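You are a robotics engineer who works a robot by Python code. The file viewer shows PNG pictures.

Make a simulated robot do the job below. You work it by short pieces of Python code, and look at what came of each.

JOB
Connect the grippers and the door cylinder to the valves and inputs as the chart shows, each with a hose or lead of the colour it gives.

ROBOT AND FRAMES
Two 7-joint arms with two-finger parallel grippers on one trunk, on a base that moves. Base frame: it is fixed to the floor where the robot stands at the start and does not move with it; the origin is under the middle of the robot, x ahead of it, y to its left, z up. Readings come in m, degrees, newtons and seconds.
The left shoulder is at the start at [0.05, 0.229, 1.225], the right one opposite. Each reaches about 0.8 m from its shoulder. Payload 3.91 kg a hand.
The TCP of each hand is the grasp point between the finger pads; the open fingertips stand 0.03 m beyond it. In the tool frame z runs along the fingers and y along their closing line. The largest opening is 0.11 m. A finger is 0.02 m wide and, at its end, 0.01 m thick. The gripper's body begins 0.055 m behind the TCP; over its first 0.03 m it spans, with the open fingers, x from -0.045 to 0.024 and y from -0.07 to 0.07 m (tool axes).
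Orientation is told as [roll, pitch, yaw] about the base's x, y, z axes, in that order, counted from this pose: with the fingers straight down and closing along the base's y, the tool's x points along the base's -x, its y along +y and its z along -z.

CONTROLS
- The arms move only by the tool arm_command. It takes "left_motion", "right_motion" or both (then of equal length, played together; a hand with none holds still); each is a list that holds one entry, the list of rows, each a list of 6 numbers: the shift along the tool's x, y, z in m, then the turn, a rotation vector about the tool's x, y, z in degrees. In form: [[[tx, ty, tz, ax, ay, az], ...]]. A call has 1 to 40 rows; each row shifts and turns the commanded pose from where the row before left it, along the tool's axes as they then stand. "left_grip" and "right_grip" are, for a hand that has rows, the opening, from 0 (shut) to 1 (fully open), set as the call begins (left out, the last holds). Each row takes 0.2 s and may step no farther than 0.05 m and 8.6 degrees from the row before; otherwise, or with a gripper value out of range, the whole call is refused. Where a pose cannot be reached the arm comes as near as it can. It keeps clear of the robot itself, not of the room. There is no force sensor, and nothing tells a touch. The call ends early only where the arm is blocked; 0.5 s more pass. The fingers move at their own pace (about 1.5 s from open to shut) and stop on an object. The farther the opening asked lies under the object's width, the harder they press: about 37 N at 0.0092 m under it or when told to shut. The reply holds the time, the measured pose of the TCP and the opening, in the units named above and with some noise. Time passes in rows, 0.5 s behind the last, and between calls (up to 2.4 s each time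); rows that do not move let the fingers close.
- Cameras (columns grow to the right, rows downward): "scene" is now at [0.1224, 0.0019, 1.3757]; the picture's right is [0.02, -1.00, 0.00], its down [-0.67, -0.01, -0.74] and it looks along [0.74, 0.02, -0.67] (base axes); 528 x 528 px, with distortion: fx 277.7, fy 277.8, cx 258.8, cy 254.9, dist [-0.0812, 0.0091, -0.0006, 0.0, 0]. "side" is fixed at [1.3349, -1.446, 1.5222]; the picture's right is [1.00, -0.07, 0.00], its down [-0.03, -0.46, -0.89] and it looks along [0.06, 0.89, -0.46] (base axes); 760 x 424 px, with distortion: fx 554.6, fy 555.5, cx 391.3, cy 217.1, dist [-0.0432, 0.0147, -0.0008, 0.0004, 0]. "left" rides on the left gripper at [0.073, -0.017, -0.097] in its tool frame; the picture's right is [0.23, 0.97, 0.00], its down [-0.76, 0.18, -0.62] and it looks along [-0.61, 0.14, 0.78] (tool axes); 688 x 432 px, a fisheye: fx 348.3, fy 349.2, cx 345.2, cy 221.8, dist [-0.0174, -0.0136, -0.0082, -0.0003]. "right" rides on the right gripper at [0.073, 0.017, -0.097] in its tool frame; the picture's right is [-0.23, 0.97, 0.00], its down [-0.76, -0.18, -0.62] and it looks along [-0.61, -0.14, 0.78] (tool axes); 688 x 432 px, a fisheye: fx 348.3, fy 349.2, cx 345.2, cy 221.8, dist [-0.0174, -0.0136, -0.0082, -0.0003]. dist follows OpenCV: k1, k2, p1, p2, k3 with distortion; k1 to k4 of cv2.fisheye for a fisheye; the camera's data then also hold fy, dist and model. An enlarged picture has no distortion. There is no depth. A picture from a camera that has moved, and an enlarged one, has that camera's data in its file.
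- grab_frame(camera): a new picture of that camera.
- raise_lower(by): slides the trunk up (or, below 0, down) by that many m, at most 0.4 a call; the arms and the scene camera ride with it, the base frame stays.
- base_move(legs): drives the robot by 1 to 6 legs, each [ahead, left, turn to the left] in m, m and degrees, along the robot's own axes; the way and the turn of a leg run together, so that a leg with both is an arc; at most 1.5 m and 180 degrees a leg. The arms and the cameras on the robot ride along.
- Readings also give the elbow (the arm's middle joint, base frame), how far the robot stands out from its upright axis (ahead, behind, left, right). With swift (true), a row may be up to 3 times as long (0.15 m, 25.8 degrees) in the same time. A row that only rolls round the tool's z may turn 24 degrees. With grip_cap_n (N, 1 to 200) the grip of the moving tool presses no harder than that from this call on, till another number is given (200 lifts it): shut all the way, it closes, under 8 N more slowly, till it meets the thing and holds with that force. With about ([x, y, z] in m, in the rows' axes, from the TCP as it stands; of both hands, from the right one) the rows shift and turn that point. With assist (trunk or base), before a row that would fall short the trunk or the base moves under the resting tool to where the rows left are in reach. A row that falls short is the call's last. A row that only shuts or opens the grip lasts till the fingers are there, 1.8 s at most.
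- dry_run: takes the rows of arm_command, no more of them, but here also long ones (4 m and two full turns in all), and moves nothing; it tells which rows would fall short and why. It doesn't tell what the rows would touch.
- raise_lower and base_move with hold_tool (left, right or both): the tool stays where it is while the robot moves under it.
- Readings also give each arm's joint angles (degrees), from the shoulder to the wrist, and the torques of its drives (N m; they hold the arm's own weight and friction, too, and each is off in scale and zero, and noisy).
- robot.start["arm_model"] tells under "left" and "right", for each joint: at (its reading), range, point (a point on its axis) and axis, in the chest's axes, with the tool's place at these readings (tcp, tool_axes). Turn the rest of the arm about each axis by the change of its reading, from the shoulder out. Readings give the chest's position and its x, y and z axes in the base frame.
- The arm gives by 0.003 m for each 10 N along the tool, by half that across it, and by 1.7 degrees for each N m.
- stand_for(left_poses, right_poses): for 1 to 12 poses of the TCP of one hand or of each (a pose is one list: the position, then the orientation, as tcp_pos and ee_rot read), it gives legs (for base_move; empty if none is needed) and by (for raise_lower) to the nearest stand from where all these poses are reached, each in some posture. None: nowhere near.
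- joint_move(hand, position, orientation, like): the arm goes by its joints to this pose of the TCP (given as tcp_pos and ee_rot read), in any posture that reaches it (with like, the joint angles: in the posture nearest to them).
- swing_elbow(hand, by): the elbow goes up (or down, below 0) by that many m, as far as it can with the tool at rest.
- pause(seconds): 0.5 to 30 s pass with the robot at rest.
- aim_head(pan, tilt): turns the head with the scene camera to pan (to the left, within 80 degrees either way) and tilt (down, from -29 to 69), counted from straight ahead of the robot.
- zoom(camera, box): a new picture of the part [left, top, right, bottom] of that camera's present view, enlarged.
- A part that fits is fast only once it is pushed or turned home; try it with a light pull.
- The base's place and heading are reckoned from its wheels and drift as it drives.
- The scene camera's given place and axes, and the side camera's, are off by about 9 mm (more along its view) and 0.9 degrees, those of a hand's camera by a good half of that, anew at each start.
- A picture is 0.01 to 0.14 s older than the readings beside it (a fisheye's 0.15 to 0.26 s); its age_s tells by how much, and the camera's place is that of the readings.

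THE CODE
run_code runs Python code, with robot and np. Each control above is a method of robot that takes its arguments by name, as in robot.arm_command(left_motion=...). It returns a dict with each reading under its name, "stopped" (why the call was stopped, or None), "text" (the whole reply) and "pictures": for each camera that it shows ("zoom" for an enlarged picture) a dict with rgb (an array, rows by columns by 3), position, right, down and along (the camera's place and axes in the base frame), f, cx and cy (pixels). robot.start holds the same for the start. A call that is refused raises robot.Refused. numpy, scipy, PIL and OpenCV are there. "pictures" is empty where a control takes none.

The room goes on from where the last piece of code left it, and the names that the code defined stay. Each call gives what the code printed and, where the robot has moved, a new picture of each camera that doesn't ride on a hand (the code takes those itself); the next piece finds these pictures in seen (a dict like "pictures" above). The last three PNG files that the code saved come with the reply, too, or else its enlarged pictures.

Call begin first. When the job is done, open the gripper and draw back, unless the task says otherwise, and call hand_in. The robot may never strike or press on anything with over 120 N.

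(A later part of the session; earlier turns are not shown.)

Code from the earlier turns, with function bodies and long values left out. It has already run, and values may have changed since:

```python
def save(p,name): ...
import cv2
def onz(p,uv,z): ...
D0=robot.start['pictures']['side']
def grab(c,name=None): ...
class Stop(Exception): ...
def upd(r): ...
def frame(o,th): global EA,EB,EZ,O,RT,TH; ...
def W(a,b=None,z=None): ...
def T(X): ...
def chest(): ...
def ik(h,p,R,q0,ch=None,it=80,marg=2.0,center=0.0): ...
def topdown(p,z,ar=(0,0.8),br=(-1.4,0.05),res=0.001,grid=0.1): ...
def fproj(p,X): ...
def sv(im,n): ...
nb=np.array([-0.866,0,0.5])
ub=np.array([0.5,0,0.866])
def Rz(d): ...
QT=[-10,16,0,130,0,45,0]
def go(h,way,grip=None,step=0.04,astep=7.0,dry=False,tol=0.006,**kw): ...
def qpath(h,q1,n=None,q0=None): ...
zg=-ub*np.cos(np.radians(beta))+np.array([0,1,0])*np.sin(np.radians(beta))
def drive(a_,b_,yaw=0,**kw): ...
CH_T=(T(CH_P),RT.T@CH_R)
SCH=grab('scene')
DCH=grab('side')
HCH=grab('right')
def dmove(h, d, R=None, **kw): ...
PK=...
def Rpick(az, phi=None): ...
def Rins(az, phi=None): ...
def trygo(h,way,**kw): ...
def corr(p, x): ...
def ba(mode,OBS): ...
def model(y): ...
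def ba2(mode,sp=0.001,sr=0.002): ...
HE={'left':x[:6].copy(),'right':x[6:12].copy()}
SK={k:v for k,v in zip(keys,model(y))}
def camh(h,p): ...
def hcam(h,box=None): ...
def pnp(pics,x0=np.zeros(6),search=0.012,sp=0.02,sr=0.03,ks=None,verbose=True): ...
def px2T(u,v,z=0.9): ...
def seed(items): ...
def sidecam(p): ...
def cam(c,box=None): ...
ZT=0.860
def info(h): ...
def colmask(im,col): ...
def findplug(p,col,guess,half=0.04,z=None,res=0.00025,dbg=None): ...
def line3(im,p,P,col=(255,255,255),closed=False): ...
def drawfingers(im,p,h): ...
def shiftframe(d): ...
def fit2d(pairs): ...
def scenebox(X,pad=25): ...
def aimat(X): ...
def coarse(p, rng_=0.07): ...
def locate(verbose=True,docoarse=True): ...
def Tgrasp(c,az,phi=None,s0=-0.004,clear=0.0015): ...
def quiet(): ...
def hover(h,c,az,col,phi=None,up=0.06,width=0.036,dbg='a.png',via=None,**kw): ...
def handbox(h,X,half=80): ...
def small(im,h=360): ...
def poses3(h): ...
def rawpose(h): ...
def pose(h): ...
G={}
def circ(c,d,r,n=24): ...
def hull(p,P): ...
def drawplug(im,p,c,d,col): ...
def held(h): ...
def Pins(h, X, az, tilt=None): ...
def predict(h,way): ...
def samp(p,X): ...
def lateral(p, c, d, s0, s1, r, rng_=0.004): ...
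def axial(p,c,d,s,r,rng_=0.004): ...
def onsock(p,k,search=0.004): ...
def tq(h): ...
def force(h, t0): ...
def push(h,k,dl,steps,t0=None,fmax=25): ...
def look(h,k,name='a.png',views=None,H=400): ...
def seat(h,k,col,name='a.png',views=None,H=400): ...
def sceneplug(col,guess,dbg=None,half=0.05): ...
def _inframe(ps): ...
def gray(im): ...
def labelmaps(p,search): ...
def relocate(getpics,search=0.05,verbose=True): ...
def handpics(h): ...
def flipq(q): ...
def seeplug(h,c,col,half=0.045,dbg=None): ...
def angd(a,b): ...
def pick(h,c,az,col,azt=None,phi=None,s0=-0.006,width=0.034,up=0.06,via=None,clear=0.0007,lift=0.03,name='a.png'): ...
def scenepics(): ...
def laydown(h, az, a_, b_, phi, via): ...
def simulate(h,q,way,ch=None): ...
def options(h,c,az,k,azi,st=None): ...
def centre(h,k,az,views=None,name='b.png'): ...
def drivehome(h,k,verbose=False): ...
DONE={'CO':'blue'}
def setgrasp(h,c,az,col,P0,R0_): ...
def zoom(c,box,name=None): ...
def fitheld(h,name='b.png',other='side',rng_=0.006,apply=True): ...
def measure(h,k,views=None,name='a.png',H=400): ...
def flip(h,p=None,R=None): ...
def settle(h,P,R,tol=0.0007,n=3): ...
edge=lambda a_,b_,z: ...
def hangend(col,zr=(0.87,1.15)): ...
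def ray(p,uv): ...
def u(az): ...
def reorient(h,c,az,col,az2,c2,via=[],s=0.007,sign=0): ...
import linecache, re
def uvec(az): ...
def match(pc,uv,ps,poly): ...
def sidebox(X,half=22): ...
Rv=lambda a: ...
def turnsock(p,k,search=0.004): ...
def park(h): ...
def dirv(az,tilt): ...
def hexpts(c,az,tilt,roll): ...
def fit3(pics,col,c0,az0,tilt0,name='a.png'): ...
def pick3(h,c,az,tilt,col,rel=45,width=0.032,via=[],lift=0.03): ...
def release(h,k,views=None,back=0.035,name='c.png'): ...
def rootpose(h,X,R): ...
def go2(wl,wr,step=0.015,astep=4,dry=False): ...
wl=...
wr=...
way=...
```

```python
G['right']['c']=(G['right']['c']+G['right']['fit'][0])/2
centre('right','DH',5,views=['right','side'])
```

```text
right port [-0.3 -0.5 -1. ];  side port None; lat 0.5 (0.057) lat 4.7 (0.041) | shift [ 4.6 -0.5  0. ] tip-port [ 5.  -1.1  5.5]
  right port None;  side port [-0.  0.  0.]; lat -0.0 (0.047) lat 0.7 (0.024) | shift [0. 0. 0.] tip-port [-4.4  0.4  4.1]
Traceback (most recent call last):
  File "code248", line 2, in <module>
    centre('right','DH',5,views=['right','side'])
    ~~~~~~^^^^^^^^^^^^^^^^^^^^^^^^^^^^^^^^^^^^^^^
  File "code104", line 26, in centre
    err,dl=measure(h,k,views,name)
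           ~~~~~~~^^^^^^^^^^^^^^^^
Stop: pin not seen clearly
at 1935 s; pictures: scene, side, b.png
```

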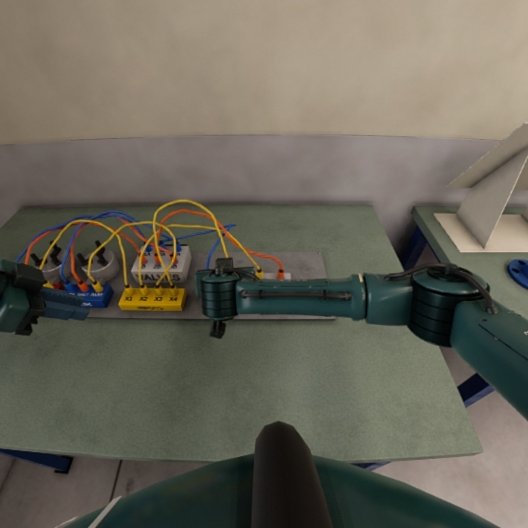

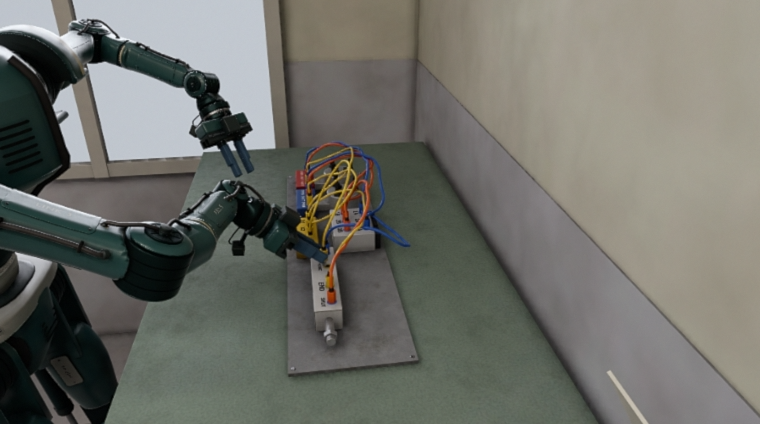

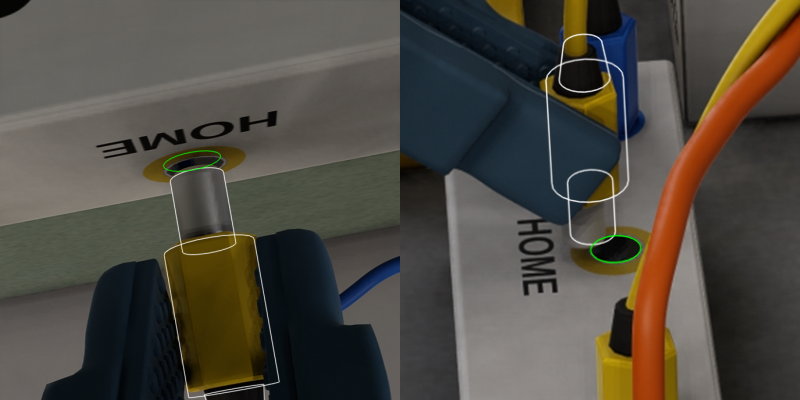

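```python
go('right',[Pins('right',SK['DH']+[0.0006,0.0003,0.006],5)],step=0.004)
trygo('left',[(W(0.23,-0.56,1.0),RT@Rins(-55,42))]);upd(robot.pause(seconds=0.5))
try: err,dl=measure('right','DH',['right','left'],'b.png')
except Stop as e: print(e)
look('right','DH','c.png',views=['side','left'],H=420);
```

```text
right port [-0.1 -0.3 -0.3];  left port None; lat 0.3 (0.051) lat -2.5 (0.039) | shift [ 3.3 -0.3 -0. ] tip-port [2.3 0.1 4.6]
at 1937 s; pictures: scene, side, b.png, c.png
```

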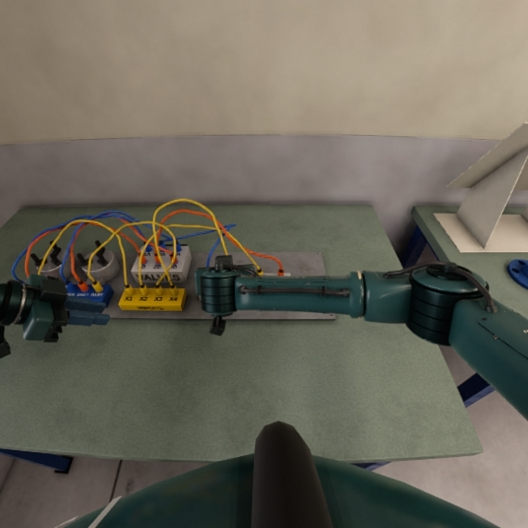

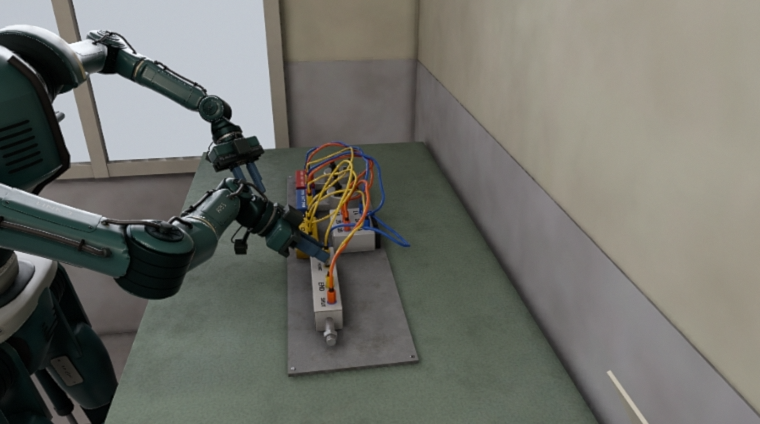

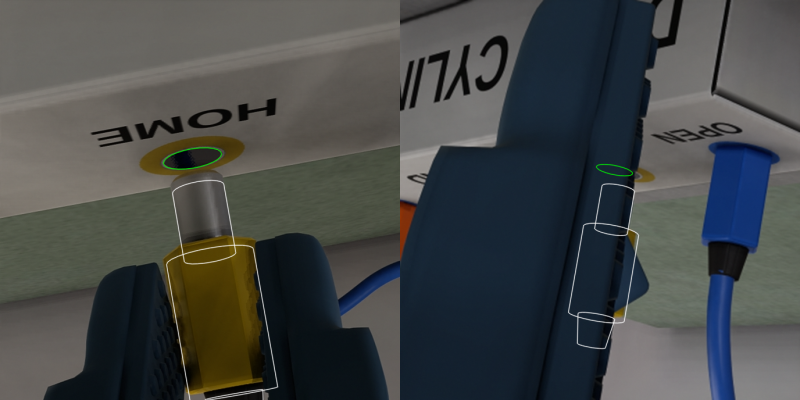

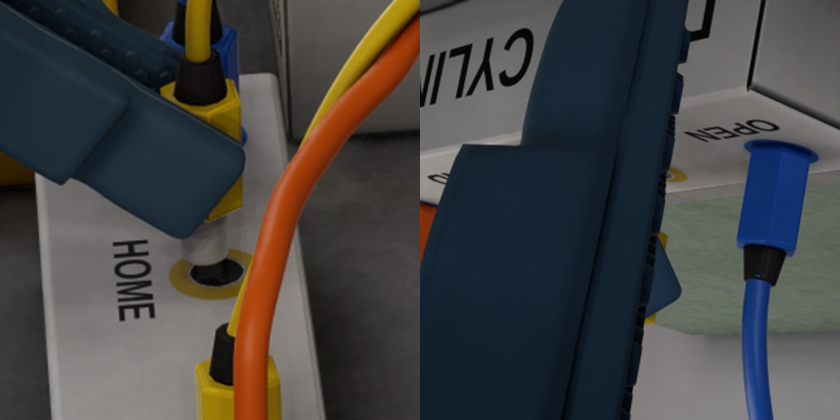

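```python
dmove('right',RT@np.array([0.0018,0,0]));trygo('left',[(W(0.23,-0.58,1.01),RT@Rins(-66,42))]);upd(robot.pause(seconds=0.5))
try: err,dl=measure('right','DH',['right','left'],'b.png')
except Stop as e: print(e)
look('right','DH','c.png',views=['side'],H=420);
```

```text
right port [-0.2 -0.  -0.7];  left port None; lat 0.0 (0.062) lat -4.6 (0.046) | shift [ 5.5 -0.1 -0. ] tip-port [6.9 0.  4.9]
at 1939 s; pictures: scene, side, b.png, c.png
```

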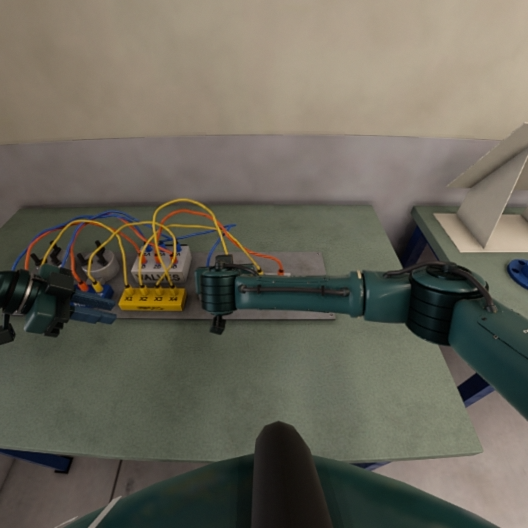

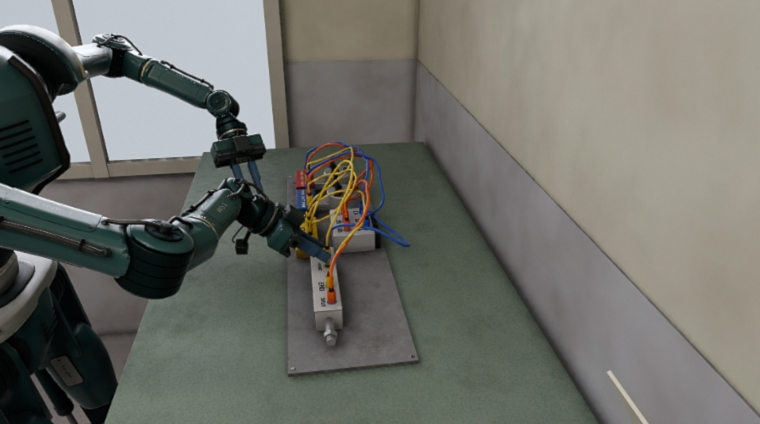

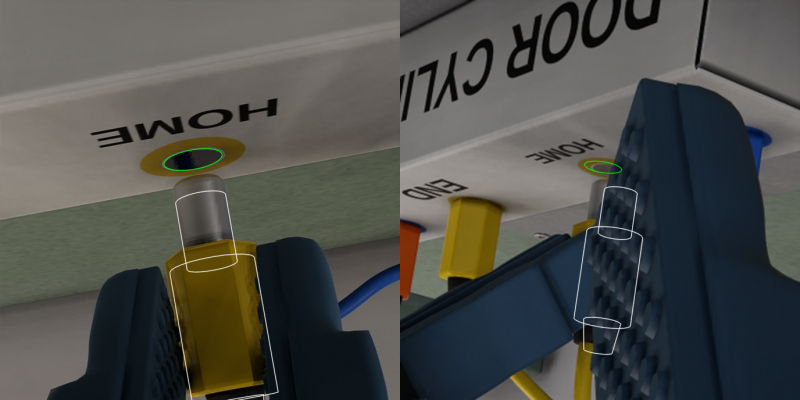

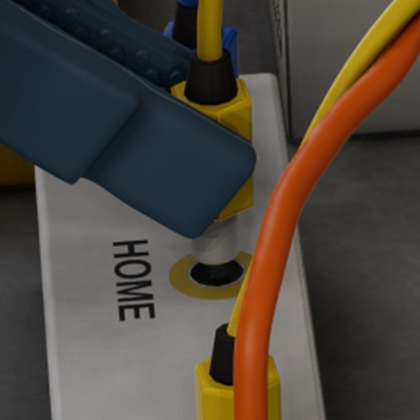

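```python
trygo('left',[(W(0.20,-0.50,1.08),RT@Rins(-45,25))])
G['right']['dl']=np.array([-0.0013,0,-0.0008]);G['right']['err']=np.array([0,0,0.004])
drivehome('right','DH');release('right','DH');info('right');park('right');park('left');print(len(DONE),DONE)
```

```text
push 3.0/0 1.0/-0 -1.2/0 -2.0/-0 -3.0/-3 -4.0/-4 -5.3/-6 -6.0/-7 -6.6/-12 -7.7/-14 -11.1/-11 -12.1/-15 -11.9/-18
  pull -12.1/-17 -12.0/-11 -11.5/-6 -11.4/-1 -11.5/-1 -11.5/3 -12.1/7
right T [ 0.282 -0.808  1.032] z [ 0.77  0.07 -0.64] w 0.0217 q [66, 6, -92, 104, 16, -93, 90] elb [ 0.162 -1.12   1.152]
20 {'CO': 'blue', '1A': 'blue', 'DO': 'blue', '2A': 'blue', 'CS': 'orange', '1B': 'orange', 'HO': 'blue', '3A': 'blue', 'DS': 'orange', '2B': 'orange', 'HS': 'orange', '3B': 'orange', 'CP': 'yellow', 'X1': 'yellow', 'X2': 'yellow', 'DE': 'yellow', 'HP': 'yellow', 'X3': 'yellow', 'X4': 'yellow', 'DH': 'yellow'}
at 1961 s; pictures: scene, side, c.png
```

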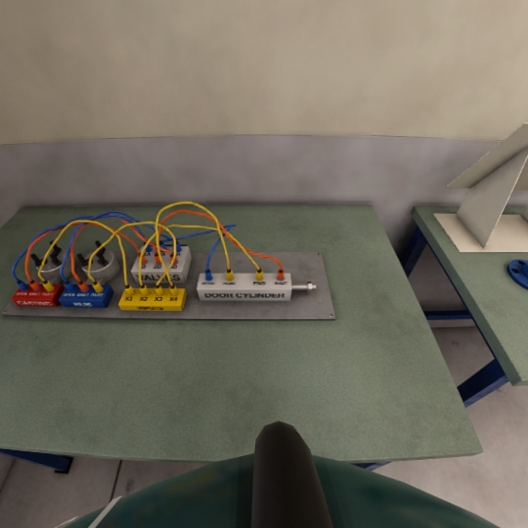

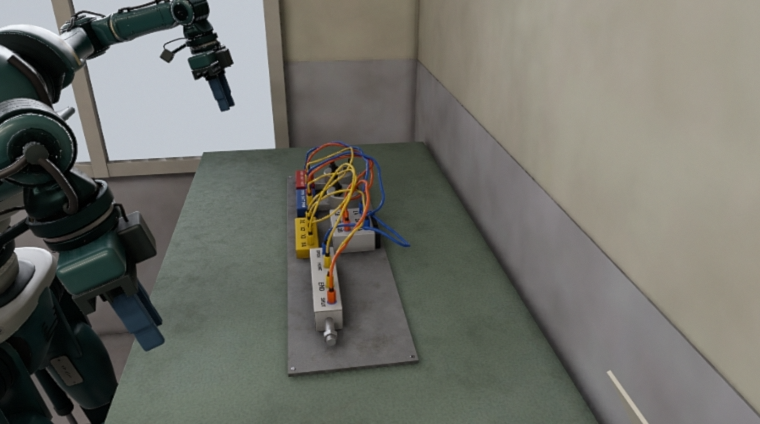

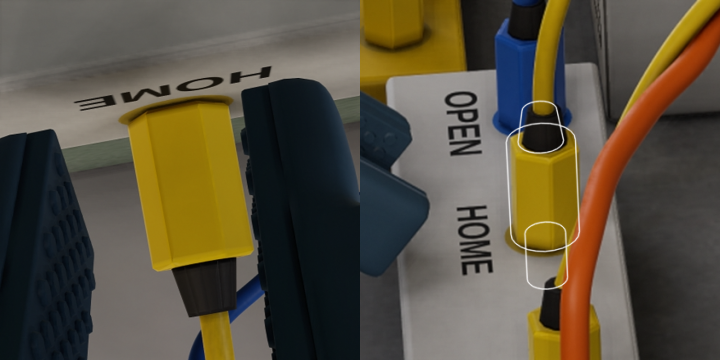

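```python
drive(-0.18,-0.6,0);upd(robot.aim_head(pan=0,tilt=45));upd(robot.pause(seconds=0.5));relocate(scenepics)
ims=[];p0=cam('scene')
for X,r in (((0.36,-0.38,0.92),62),((0.41,-0.615,0.92),48),((0.385,-0.83,0.93),55)):
    uv=fproj(p0,W(*X))[0];ims.append(cam('scene',[uv[0]-r,uv[1]-r,uv[0]+r,uv[1]+r])['rgb'])
sv(np.hstack(ims),'a.png')
uv=fproj(p0,W(0.42,-0.6,0.96))[0];save(cam('scene',[uv[0]-165,uv[1]-165,uv[0]+165,uv[1]+165]),'b.png')
save(cam('side',[255,125,455,325]),'c.png')
```

```text
base [-0.184 -0.59  -0.387]
coarse [ 6.351  0.     0.003 -0.25 ]
fine 17 labels [-0.     0.     0.099] median err 0.00014 base [-0.184 -0.595 -0.236]
at 1966 s; pictures: scene, side, a.png, b.png, c.png
```

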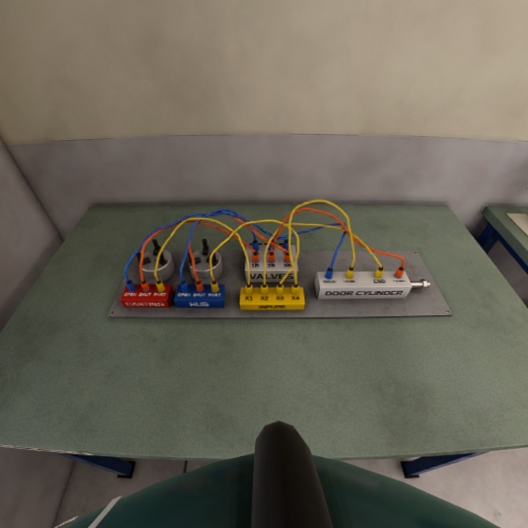

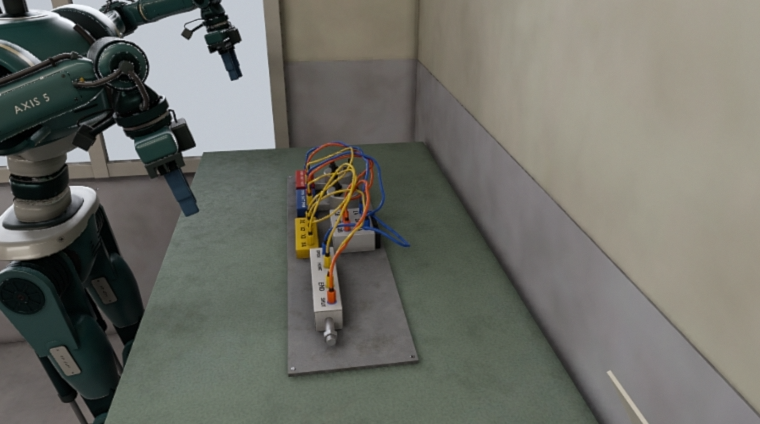

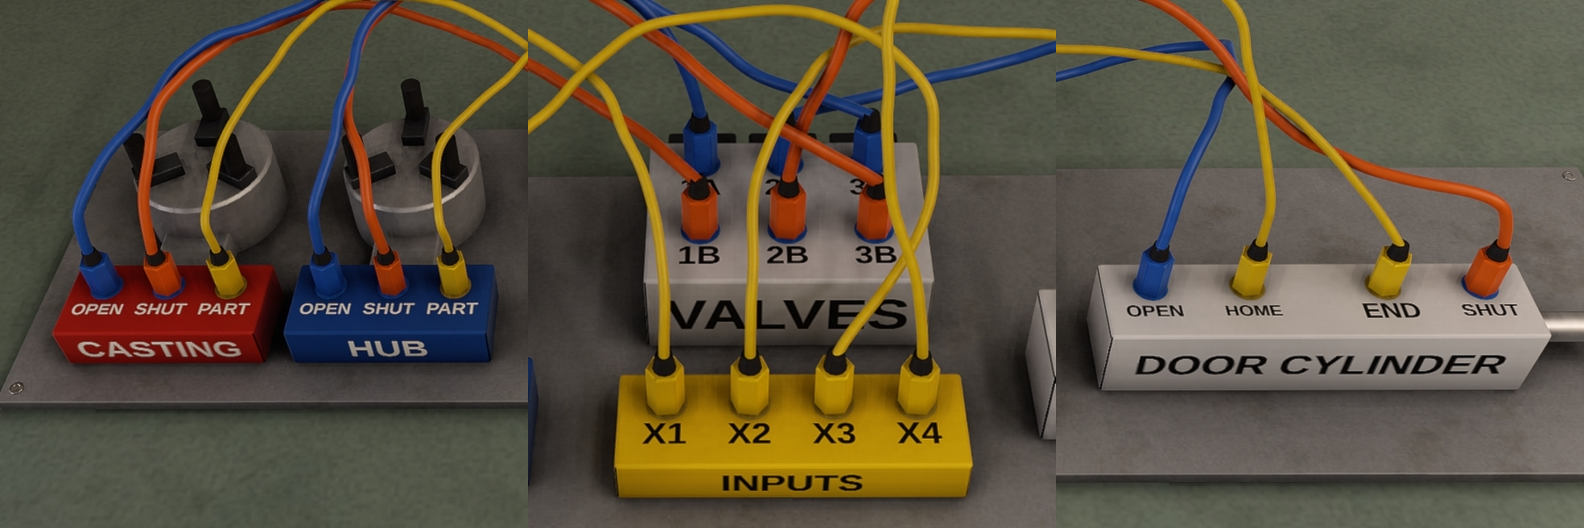

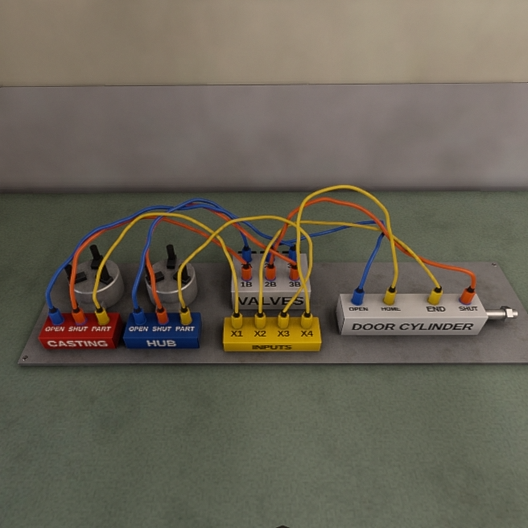

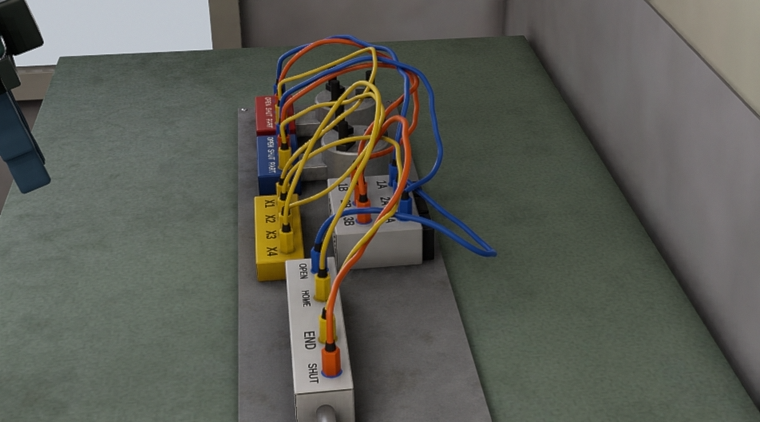

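```python
ks=sorted([k for k in linecache.cache if re.fullmatch(r'code\d+',k)],key=lambda k:int(k[4:]))
hit=[k for k in ks if any(s in ''.join(linecache.getlines(k)) for s in ('CH_T','PK','turnpath','Rgw','DCH')) and int(k[4:])<130]
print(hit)
lo,hi=int(hit[0][4:]),int(hit[-1][4:])
out=''
for k in ks:
    if lo-3<=int(k[4:])<=hi+1: out+='#### '+k+'\n'+''.join(linecache.getlines(k))+'\n'
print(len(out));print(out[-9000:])
```

```text
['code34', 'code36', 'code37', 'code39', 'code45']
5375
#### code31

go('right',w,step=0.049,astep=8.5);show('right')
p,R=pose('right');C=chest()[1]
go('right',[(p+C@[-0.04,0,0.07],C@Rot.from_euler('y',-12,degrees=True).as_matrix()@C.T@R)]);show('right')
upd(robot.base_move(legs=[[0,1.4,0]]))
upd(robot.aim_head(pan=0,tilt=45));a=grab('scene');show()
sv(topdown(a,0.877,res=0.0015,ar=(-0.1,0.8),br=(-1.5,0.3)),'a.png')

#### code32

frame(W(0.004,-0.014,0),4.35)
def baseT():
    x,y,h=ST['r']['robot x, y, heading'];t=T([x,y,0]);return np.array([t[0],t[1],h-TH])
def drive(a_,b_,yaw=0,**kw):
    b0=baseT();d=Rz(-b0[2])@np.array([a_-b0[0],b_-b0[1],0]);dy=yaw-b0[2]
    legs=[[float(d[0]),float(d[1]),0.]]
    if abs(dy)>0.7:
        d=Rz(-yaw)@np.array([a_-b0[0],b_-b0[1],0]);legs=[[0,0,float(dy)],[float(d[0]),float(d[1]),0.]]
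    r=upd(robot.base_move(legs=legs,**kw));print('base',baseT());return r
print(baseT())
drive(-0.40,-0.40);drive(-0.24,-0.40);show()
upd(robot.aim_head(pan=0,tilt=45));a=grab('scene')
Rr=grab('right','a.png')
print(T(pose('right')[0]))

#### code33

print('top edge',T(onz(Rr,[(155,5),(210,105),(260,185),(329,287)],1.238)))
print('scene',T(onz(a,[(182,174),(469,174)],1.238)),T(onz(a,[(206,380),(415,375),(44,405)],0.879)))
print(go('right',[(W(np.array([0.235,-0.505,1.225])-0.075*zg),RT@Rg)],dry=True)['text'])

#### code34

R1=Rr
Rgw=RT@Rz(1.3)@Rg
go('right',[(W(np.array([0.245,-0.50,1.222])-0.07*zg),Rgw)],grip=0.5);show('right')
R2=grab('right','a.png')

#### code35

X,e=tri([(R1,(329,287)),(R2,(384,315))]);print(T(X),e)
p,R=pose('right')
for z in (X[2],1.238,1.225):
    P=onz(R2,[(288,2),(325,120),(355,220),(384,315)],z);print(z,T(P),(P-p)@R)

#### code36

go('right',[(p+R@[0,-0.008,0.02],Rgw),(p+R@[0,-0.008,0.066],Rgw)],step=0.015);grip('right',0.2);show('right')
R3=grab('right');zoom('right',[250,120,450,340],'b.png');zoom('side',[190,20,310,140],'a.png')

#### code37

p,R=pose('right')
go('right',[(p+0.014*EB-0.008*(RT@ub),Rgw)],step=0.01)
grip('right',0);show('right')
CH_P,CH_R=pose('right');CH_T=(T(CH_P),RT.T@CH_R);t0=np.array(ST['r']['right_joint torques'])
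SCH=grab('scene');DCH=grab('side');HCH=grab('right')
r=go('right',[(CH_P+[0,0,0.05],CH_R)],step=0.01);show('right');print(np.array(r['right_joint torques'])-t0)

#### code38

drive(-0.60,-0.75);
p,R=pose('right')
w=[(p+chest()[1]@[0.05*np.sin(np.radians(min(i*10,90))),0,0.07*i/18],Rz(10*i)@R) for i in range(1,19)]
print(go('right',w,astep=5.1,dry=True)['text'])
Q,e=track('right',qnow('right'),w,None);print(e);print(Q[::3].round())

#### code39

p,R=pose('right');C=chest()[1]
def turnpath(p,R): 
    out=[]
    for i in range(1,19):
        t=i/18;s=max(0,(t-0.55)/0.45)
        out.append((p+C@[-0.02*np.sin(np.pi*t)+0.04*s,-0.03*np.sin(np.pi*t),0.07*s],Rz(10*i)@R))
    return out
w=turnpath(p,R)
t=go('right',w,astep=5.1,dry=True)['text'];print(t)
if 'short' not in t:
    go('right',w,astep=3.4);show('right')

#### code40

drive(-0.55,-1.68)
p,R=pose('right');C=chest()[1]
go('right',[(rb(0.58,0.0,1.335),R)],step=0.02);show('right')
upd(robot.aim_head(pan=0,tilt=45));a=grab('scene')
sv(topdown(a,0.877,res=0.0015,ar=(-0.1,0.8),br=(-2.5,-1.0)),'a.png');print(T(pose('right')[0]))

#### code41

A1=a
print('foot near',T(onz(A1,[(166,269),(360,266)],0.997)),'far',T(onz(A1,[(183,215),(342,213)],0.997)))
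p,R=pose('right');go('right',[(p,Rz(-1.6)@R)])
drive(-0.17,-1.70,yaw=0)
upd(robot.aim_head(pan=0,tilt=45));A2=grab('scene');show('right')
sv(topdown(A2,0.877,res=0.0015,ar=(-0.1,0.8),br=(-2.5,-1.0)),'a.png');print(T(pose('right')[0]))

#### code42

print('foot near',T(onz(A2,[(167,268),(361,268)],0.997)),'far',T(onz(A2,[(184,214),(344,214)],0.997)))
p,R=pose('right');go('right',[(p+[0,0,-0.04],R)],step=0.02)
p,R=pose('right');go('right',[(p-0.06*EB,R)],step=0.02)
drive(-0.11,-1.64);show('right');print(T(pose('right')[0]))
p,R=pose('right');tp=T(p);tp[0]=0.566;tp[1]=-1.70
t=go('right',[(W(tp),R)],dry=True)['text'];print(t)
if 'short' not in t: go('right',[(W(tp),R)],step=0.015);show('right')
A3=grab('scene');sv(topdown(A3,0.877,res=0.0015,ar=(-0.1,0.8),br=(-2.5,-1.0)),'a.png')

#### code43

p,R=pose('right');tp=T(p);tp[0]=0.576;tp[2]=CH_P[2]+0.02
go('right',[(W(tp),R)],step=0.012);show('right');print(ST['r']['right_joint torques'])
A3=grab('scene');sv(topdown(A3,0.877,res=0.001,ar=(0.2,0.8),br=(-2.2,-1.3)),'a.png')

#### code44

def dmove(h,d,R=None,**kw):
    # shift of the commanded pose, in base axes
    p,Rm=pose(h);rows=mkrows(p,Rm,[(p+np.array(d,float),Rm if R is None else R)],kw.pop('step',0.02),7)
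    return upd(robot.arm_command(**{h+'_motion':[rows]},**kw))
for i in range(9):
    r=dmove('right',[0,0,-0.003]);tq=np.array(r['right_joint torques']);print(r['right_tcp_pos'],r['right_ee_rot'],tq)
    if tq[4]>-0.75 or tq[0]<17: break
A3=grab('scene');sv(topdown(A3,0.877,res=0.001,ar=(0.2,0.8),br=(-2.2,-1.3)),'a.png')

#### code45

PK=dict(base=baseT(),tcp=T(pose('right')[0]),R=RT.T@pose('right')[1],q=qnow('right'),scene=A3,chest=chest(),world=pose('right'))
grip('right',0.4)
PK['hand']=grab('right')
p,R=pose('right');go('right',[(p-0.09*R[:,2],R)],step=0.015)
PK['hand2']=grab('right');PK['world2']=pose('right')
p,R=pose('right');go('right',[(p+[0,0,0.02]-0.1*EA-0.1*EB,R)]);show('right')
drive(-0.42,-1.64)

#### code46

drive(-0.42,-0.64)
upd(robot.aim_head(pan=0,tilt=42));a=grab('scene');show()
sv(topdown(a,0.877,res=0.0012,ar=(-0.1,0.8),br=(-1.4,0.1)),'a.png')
at 1966 s; pictures: none, as the robot has not moved
```

```python
out=''
for k in ks:
    if 22<=int(k[4:])<=30: out+='#### '+k+'\n'+''.join(linecache.getlines(k))+'\n'
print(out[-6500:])
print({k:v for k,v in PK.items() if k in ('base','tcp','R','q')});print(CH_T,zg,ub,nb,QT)
sv(np.hstack([small(D0['rgb'],400),small(DCH['rgb'],400)]),'a.png');sv(np.hstack([small(SCH['rgb'],430),small(HCH['rgb'],430)]),'b.png');sv(np.hstack([small(PK['scene']['rgb'],380),small(PK['hand']['rgb'],380),small(PK['hand2']['rgb'],380)]),'c.png')
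```

```text
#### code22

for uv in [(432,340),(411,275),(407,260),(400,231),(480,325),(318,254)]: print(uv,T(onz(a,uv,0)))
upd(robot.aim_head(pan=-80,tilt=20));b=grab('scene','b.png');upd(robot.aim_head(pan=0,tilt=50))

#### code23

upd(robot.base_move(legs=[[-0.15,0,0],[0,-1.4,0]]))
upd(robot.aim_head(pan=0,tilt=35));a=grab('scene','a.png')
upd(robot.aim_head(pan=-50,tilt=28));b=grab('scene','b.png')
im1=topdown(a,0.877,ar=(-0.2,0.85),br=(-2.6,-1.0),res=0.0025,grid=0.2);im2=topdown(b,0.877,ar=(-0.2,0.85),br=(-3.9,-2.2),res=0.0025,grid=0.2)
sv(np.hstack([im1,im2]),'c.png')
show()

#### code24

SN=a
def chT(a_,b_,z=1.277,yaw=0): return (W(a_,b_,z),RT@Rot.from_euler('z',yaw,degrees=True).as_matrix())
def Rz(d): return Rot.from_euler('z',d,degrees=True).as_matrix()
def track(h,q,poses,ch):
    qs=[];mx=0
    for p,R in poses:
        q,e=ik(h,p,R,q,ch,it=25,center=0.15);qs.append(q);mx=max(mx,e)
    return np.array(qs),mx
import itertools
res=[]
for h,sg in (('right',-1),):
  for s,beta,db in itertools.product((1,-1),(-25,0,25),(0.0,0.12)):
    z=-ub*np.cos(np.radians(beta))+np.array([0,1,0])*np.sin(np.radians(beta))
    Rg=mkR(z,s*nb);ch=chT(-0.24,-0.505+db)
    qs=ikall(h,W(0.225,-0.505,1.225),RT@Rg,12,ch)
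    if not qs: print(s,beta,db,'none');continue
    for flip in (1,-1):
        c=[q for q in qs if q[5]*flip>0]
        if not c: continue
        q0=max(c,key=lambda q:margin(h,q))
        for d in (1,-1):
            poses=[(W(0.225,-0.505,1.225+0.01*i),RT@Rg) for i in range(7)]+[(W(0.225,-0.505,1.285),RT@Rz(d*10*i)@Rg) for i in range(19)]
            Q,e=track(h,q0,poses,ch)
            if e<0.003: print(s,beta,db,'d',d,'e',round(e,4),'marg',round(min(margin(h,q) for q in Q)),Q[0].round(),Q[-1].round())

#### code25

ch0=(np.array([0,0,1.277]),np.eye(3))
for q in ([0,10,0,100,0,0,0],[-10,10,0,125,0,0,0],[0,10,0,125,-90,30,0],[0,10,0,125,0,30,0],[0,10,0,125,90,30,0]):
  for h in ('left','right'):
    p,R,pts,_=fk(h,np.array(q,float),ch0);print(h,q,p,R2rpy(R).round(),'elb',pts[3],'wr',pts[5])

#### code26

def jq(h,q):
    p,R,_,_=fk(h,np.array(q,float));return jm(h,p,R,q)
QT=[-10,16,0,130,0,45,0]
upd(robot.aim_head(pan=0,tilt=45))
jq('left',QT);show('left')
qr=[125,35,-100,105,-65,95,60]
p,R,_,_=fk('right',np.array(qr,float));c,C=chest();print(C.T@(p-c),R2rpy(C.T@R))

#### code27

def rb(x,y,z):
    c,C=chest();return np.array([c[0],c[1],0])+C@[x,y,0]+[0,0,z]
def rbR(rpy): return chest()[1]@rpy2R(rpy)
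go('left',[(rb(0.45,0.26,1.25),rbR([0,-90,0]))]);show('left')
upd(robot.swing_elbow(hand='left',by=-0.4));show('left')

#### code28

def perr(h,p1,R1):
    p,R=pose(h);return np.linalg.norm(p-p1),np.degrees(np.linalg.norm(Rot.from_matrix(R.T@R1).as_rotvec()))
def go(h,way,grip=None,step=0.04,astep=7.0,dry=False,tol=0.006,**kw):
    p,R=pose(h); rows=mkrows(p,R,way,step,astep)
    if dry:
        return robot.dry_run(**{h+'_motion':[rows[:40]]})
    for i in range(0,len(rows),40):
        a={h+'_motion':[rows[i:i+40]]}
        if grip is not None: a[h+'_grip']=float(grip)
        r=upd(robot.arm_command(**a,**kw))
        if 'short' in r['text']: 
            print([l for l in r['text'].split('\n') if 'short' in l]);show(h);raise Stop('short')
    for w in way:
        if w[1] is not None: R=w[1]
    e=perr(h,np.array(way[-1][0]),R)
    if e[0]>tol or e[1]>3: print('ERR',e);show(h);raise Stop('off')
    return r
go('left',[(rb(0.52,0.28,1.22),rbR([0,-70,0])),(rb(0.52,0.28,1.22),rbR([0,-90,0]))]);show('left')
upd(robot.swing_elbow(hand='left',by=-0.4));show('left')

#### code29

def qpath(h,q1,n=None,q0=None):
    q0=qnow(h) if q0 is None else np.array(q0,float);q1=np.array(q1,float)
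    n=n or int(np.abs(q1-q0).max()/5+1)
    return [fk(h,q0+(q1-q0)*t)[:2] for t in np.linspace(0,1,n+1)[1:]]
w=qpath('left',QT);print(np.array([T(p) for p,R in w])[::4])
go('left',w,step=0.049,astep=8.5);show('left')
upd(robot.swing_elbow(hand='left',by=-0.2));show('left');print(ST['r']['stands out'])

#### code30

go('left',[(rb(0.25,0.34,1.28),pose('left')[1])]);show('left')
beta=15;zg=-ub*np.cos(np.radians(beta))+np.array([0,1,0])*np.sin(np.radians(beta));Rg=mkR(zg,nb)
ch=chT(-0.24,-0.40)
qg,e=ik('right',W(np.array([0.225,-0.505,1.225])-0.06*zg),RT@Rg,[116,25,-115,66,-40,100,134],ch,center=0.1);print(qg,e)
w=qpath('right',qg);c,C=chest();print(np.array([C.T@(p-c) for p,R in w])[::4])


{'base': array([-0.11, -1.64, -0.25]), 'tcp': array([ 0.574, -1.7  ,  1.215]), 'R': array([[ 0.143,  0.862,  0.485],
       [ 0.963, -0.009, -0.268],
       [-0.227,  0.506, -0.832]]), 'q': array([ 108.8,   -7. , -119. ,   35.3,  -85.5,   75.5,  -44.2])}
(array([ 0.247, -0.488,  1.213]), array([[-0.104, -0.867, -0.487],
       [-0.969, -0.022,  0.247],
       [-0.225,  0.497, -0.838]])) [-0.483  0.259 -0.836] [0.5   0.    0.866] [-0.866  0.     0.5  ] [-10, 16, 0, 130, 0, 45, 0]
at 1966 s; pictures: a.png, b.png, c.png
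```

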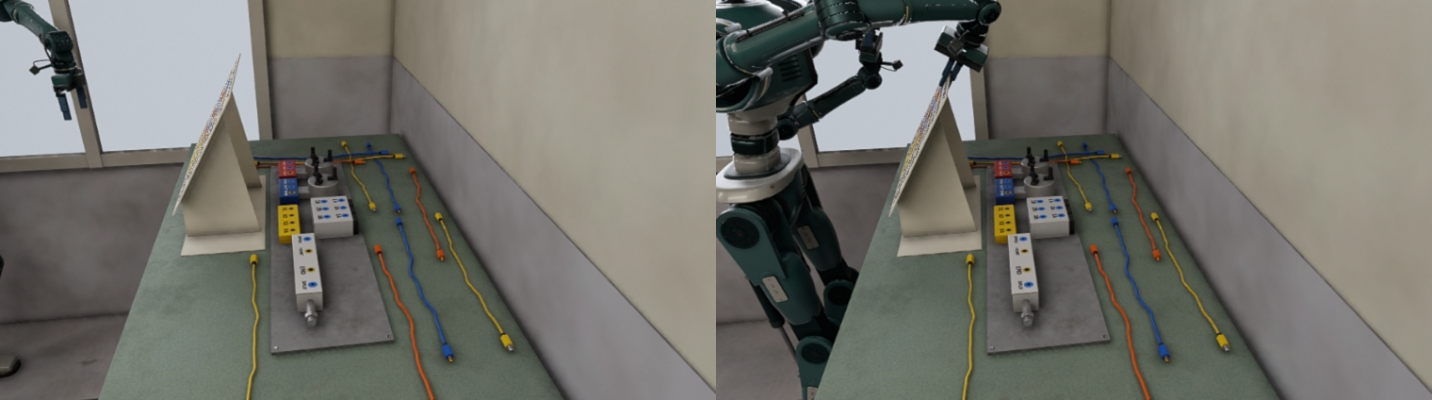

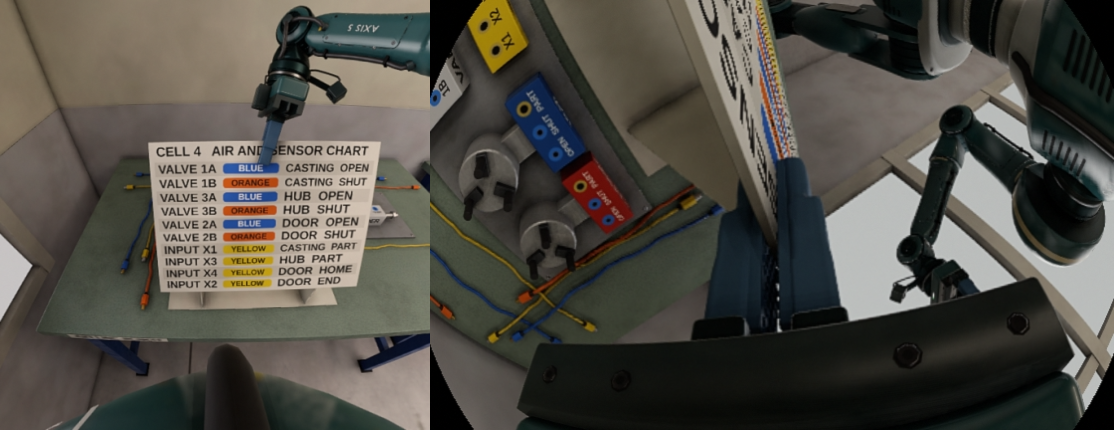

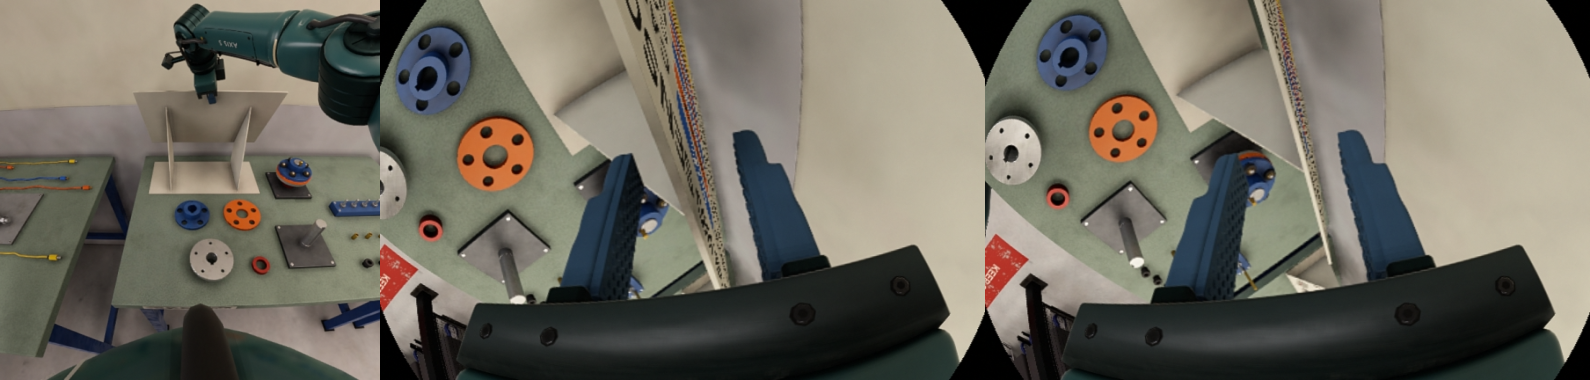

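```python
d0=sidecam(D0);FOOT0=T(onz(d0,[(192,271),(281,265),(282,186)],ZT+0.002));print(FOOT0)
drive(-0.55,-0.6,0);drive(-0.55,-1.0,0)
cP,CP_=PK['chest'];pw,Rw=PK['world2'];rel2=(CP_.T@(pw-cP),CP_.T@Rw);pw,Rw=PK['world'];rel1=(CP_.T@(pw-cP),CP_.T@Rw);print(rel1[0],rel2[0],cP,chest()[0])
flip('right')
c_,C_=chest();tgt=(c_+C_@(rel2[0]+[-0.12,-0.08,0.02]),C_@rel2[1])
q,e=ik('right',tgt[0],tgt[1],PK['q'],it=60);print(q.round(),e)
w=qpath('right',q);print(np.array([C_.T@(p-c_) for p,R in w])[::3].round(2))
```

```text
[[ 0.099 -0.696  0.862]
 [ 0.287 -0.699  0.862]
 [ 0.286 -0.28   0.862]]
base [-0.555 -0.595 -0.336]
base [-0.547 -1.006 -0.236]
[ 0.685 -0.058 -0.063] [ 0.643 -0.033  0.009] [ 0.859 -1.393  1.278] [ 0.367 -0.795  1.278]
right T [-0.189 -1.407  1.183] z [ 0.25  0.06 -0.97] w 0.0217 q [67, 94, -50, 122, -83, 90, -165] elb [-0.501 -1.544  1.291]
[ 135.   19. -116.   91.  -82.   84.  -22.] 3.9815053622990286e-06
[[ 0.37 -0.39 -0.09]
 [ 0.4  -0.36 -0.1 ]
 [ 0.42 -0.32 -0.09]
 [ 0.45 -0.28 -0.08]
 [ 0.46 -0.24 -0.07]
 [ 0.48 -0.21 -0.06]
 [ 0.49 -0.17 -0.04]
 [ 0.5  -0.15 -0.03]
 [ 0.51 -0.13 -0.01]
 [ 0.52 -0.12  0.02]]
at 1977 s; pictures: scene, side
```

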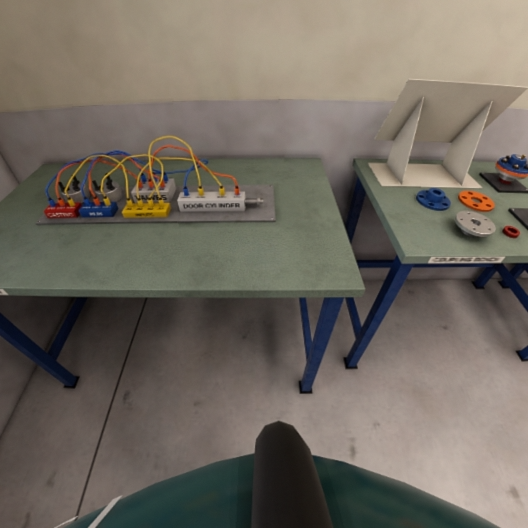

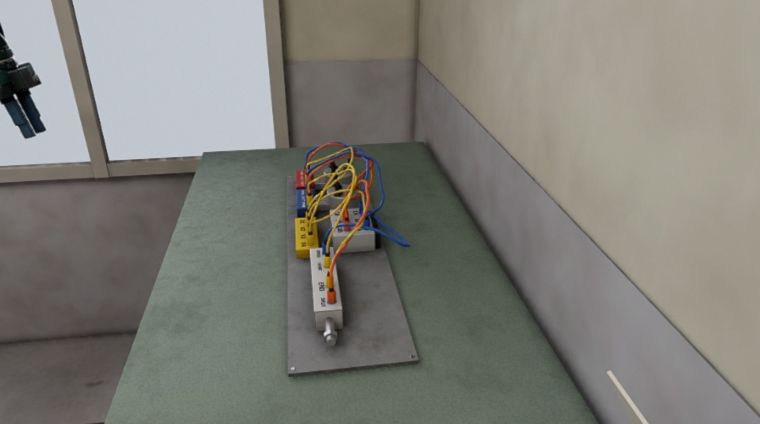

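```python
trygo('right',w,step=0.04,astep=7,grip=0.4);info('right')
drive(-0.55,-1.58,0);drive(-0.22,-1.58,0);upd(robot.pause(seconds=0.5));s1=cam('scene');s0=corr(PK['scene'],HE['scene'])
def regto(p0,p1,z=ZT+0.004,ar=(0.05,0.50),br=(-2.25,-1.35),res=0.001):
    # shift (a,b,yaw) that takes the bench as drawn from p0 to where p1 has it
    g=[cv2.cvtColor(topdown(p,z,ar=ar,br=br,res=res,grid=0),cv2.COLOR_RGB2GRAY) for p in (p0,p1)]
    return g
sv(np.vstack([topdown(s0,ZT+0.003,ar=(0.0,0.8),br=(-2.3,-1.2),res=0.0016),topdown(s1,ZT+0.003,ar=(0.0,0.8),br=(-2.3,-1.2),res=0.0016)]),'a.png');print(T(cP),T(chest()[0]))
```

```text
right T [-0.025 -1.121  1.306] z [ 0.49 -0.26 -0.83] w 0.0435 q [117, 23, -91, 92, -99, 102, -22] elb [-0.238 -1.339  1.409]
base [-0.548 -1.587  0.064]
base [-0.216 -1.581 -0.236]
[-0.082 -1.624  1.278] [-0.218 -1.583  1.277]
at 1992 s; pictures: scene, side, a.png
```

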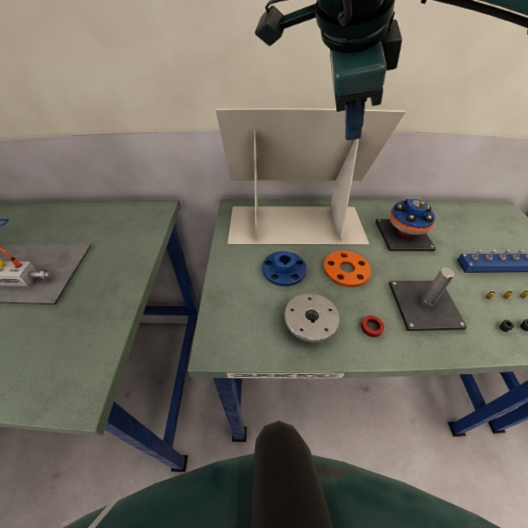

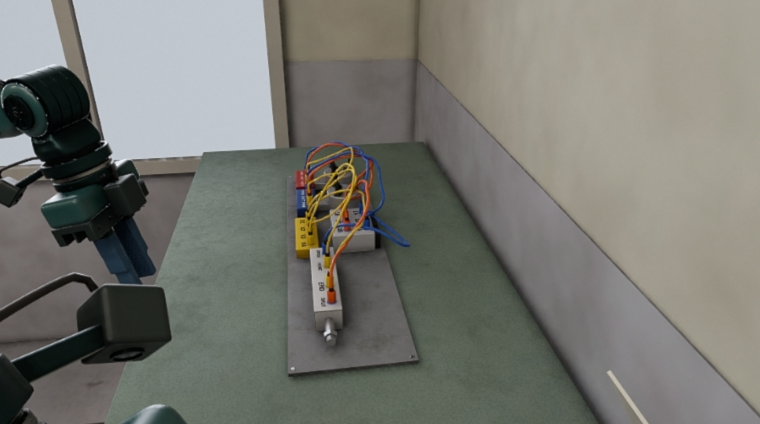

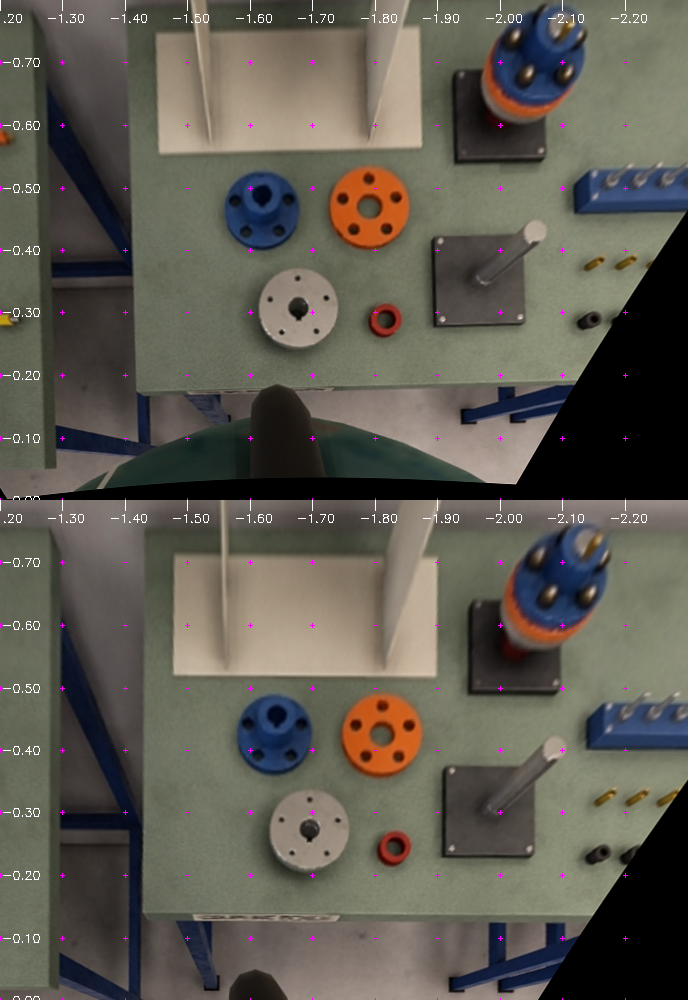

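```python
def px2ab(P): P=np.array(P,float);return np.c_[0.8-P[:,1]*0.0016,-1.2-P[:,0]*0.0016]
FO=px2ab([(159,154),(421,147),(157,33),(419,28)])
def rigid(A,B):
    a0,b0=A.mean(0),B.mean(0);H=(A-a0).T@(B-b0);th=np.arctan2(H[0,1]-H[1,0],H[0,0]+H[1,1]);R=Rz(np.degrees(th))
    return R,np.r_[b0,0]-R@np.r_[a0,0],np.degrees(th)
Rm,tm,th=rigid(FO,px2ab([(175,175),(437,176),(174,55),(437,57)]));print(tm,th)
old_c=T(cP);old_yaw=np.degrees(np.arctan2(*(RT.T@CP_[:,0])[[1,0]]));nc=Rm@old_c+tm;print(nc,old_yaw+th)
drive(nc[0]+0.002,nc[1],0);upd(robot.pause(seconds=0.5));s1=cam('scene');print(T(chest()[0]));info('right')
sv(topdown(s1,ZT+0.003,ar=(0.0,0.8),br=(-2.3,-1.2),res=0.0016),'a.png')
```

```text
[ 0.003 -0.01   0.   ] -1.4795061145863138
[-0.121 -1.632  1.278] -0.1247335515596748
base [-0.12  -1.635 -0.436]
[-0.121 -1.634  1.277]
right T [ 0.401 -1.748  1.306] z [ 0.49 -0.26 -0.83] w 0.0435 q [117, 23, -91, 92, -99, 102, -22] elb [ 0.188 -1.968  1.409]
at 1994 s; pictures: scene, side, a.png
```

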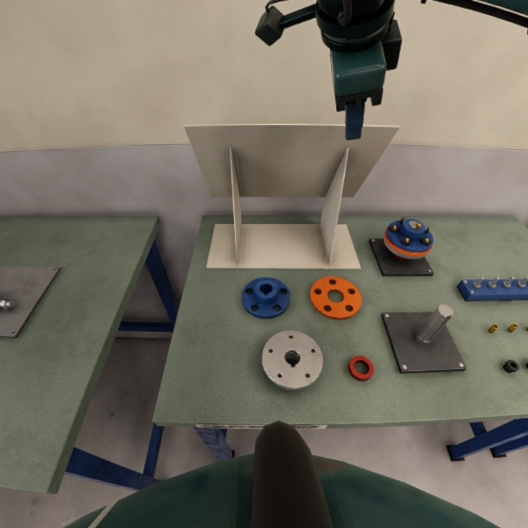

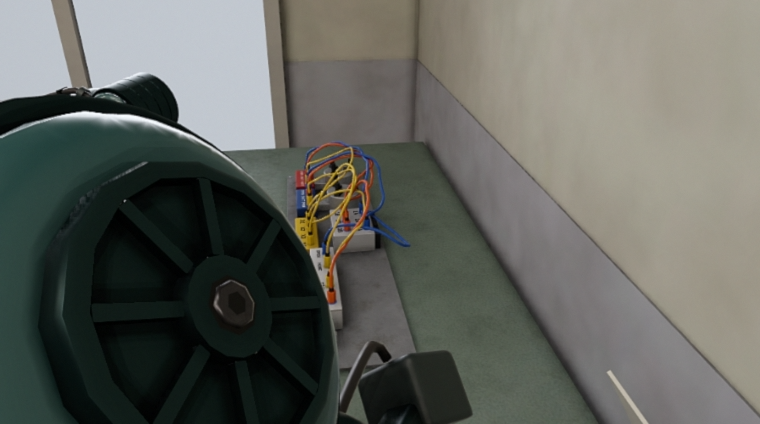

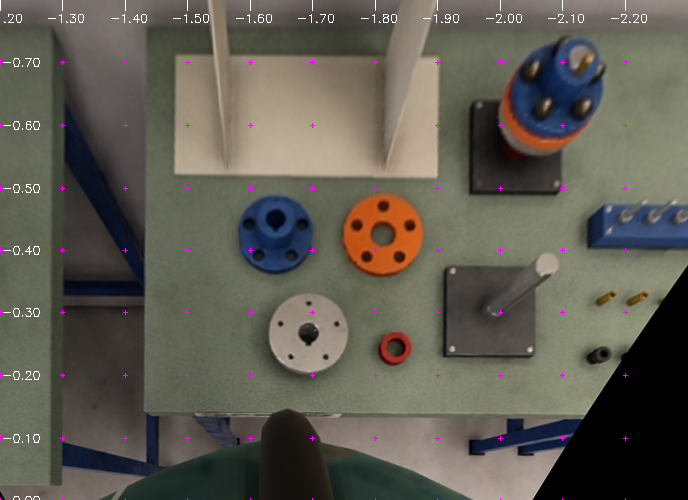

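```python
Rm,tm,th=rigid(FO,px2ab([(175,175),(438,177),(175,55),(439,57)]))
def newpose(pw,Rw): return W(Rm@T(pw)+tm),RT@Rm@RT.T@Rw
G2=newpose(*PK['world2']);G1=newpose(*PK['world']);print(T(G1[0]),T(G2[0]))
print(predict('right',[G2,G1])[::2].round(2))
trygo('right',[G2],step=0.015);upd(robot.pause(seconds=0.5));hp=grab('right')
sv(np.hstack([PK['hand2']['rgb'],hp['rgb']]),'a.png');info('right')
```

```text
[ 0.564 -1.692  1.215] [ 0.521 -1.668  1.287]
[[ 115.93   18.98  -92.07   84.36 -100.35   99.89  -24.69    0.      0.2    -1.95    1.41]
 [ 113.43    9.02  -93.64   67.33 -102.61   96.16  -31.      0.      0.21   -1.89    1.4 ]
 [ 110.51   -4.26  -94.91   42.88 -104.12   91.62  -41.15    0.      0.22   -1.82    1.38]
 [ 105.26   -4.27  -96.94   38.73 -106.12   85.79  -43.25    0.      0.23   -1.82    1.36]]
right T [ 0.521 -1.667  1.286] z [ 0.48 -0.27 -0.83] w 0.0435 q [110, -4, -95, 43, -104, 92, -42] elb [ 0.218 -1.822  1.387]
at 1997 s; pictures: scene, side, a.png
```

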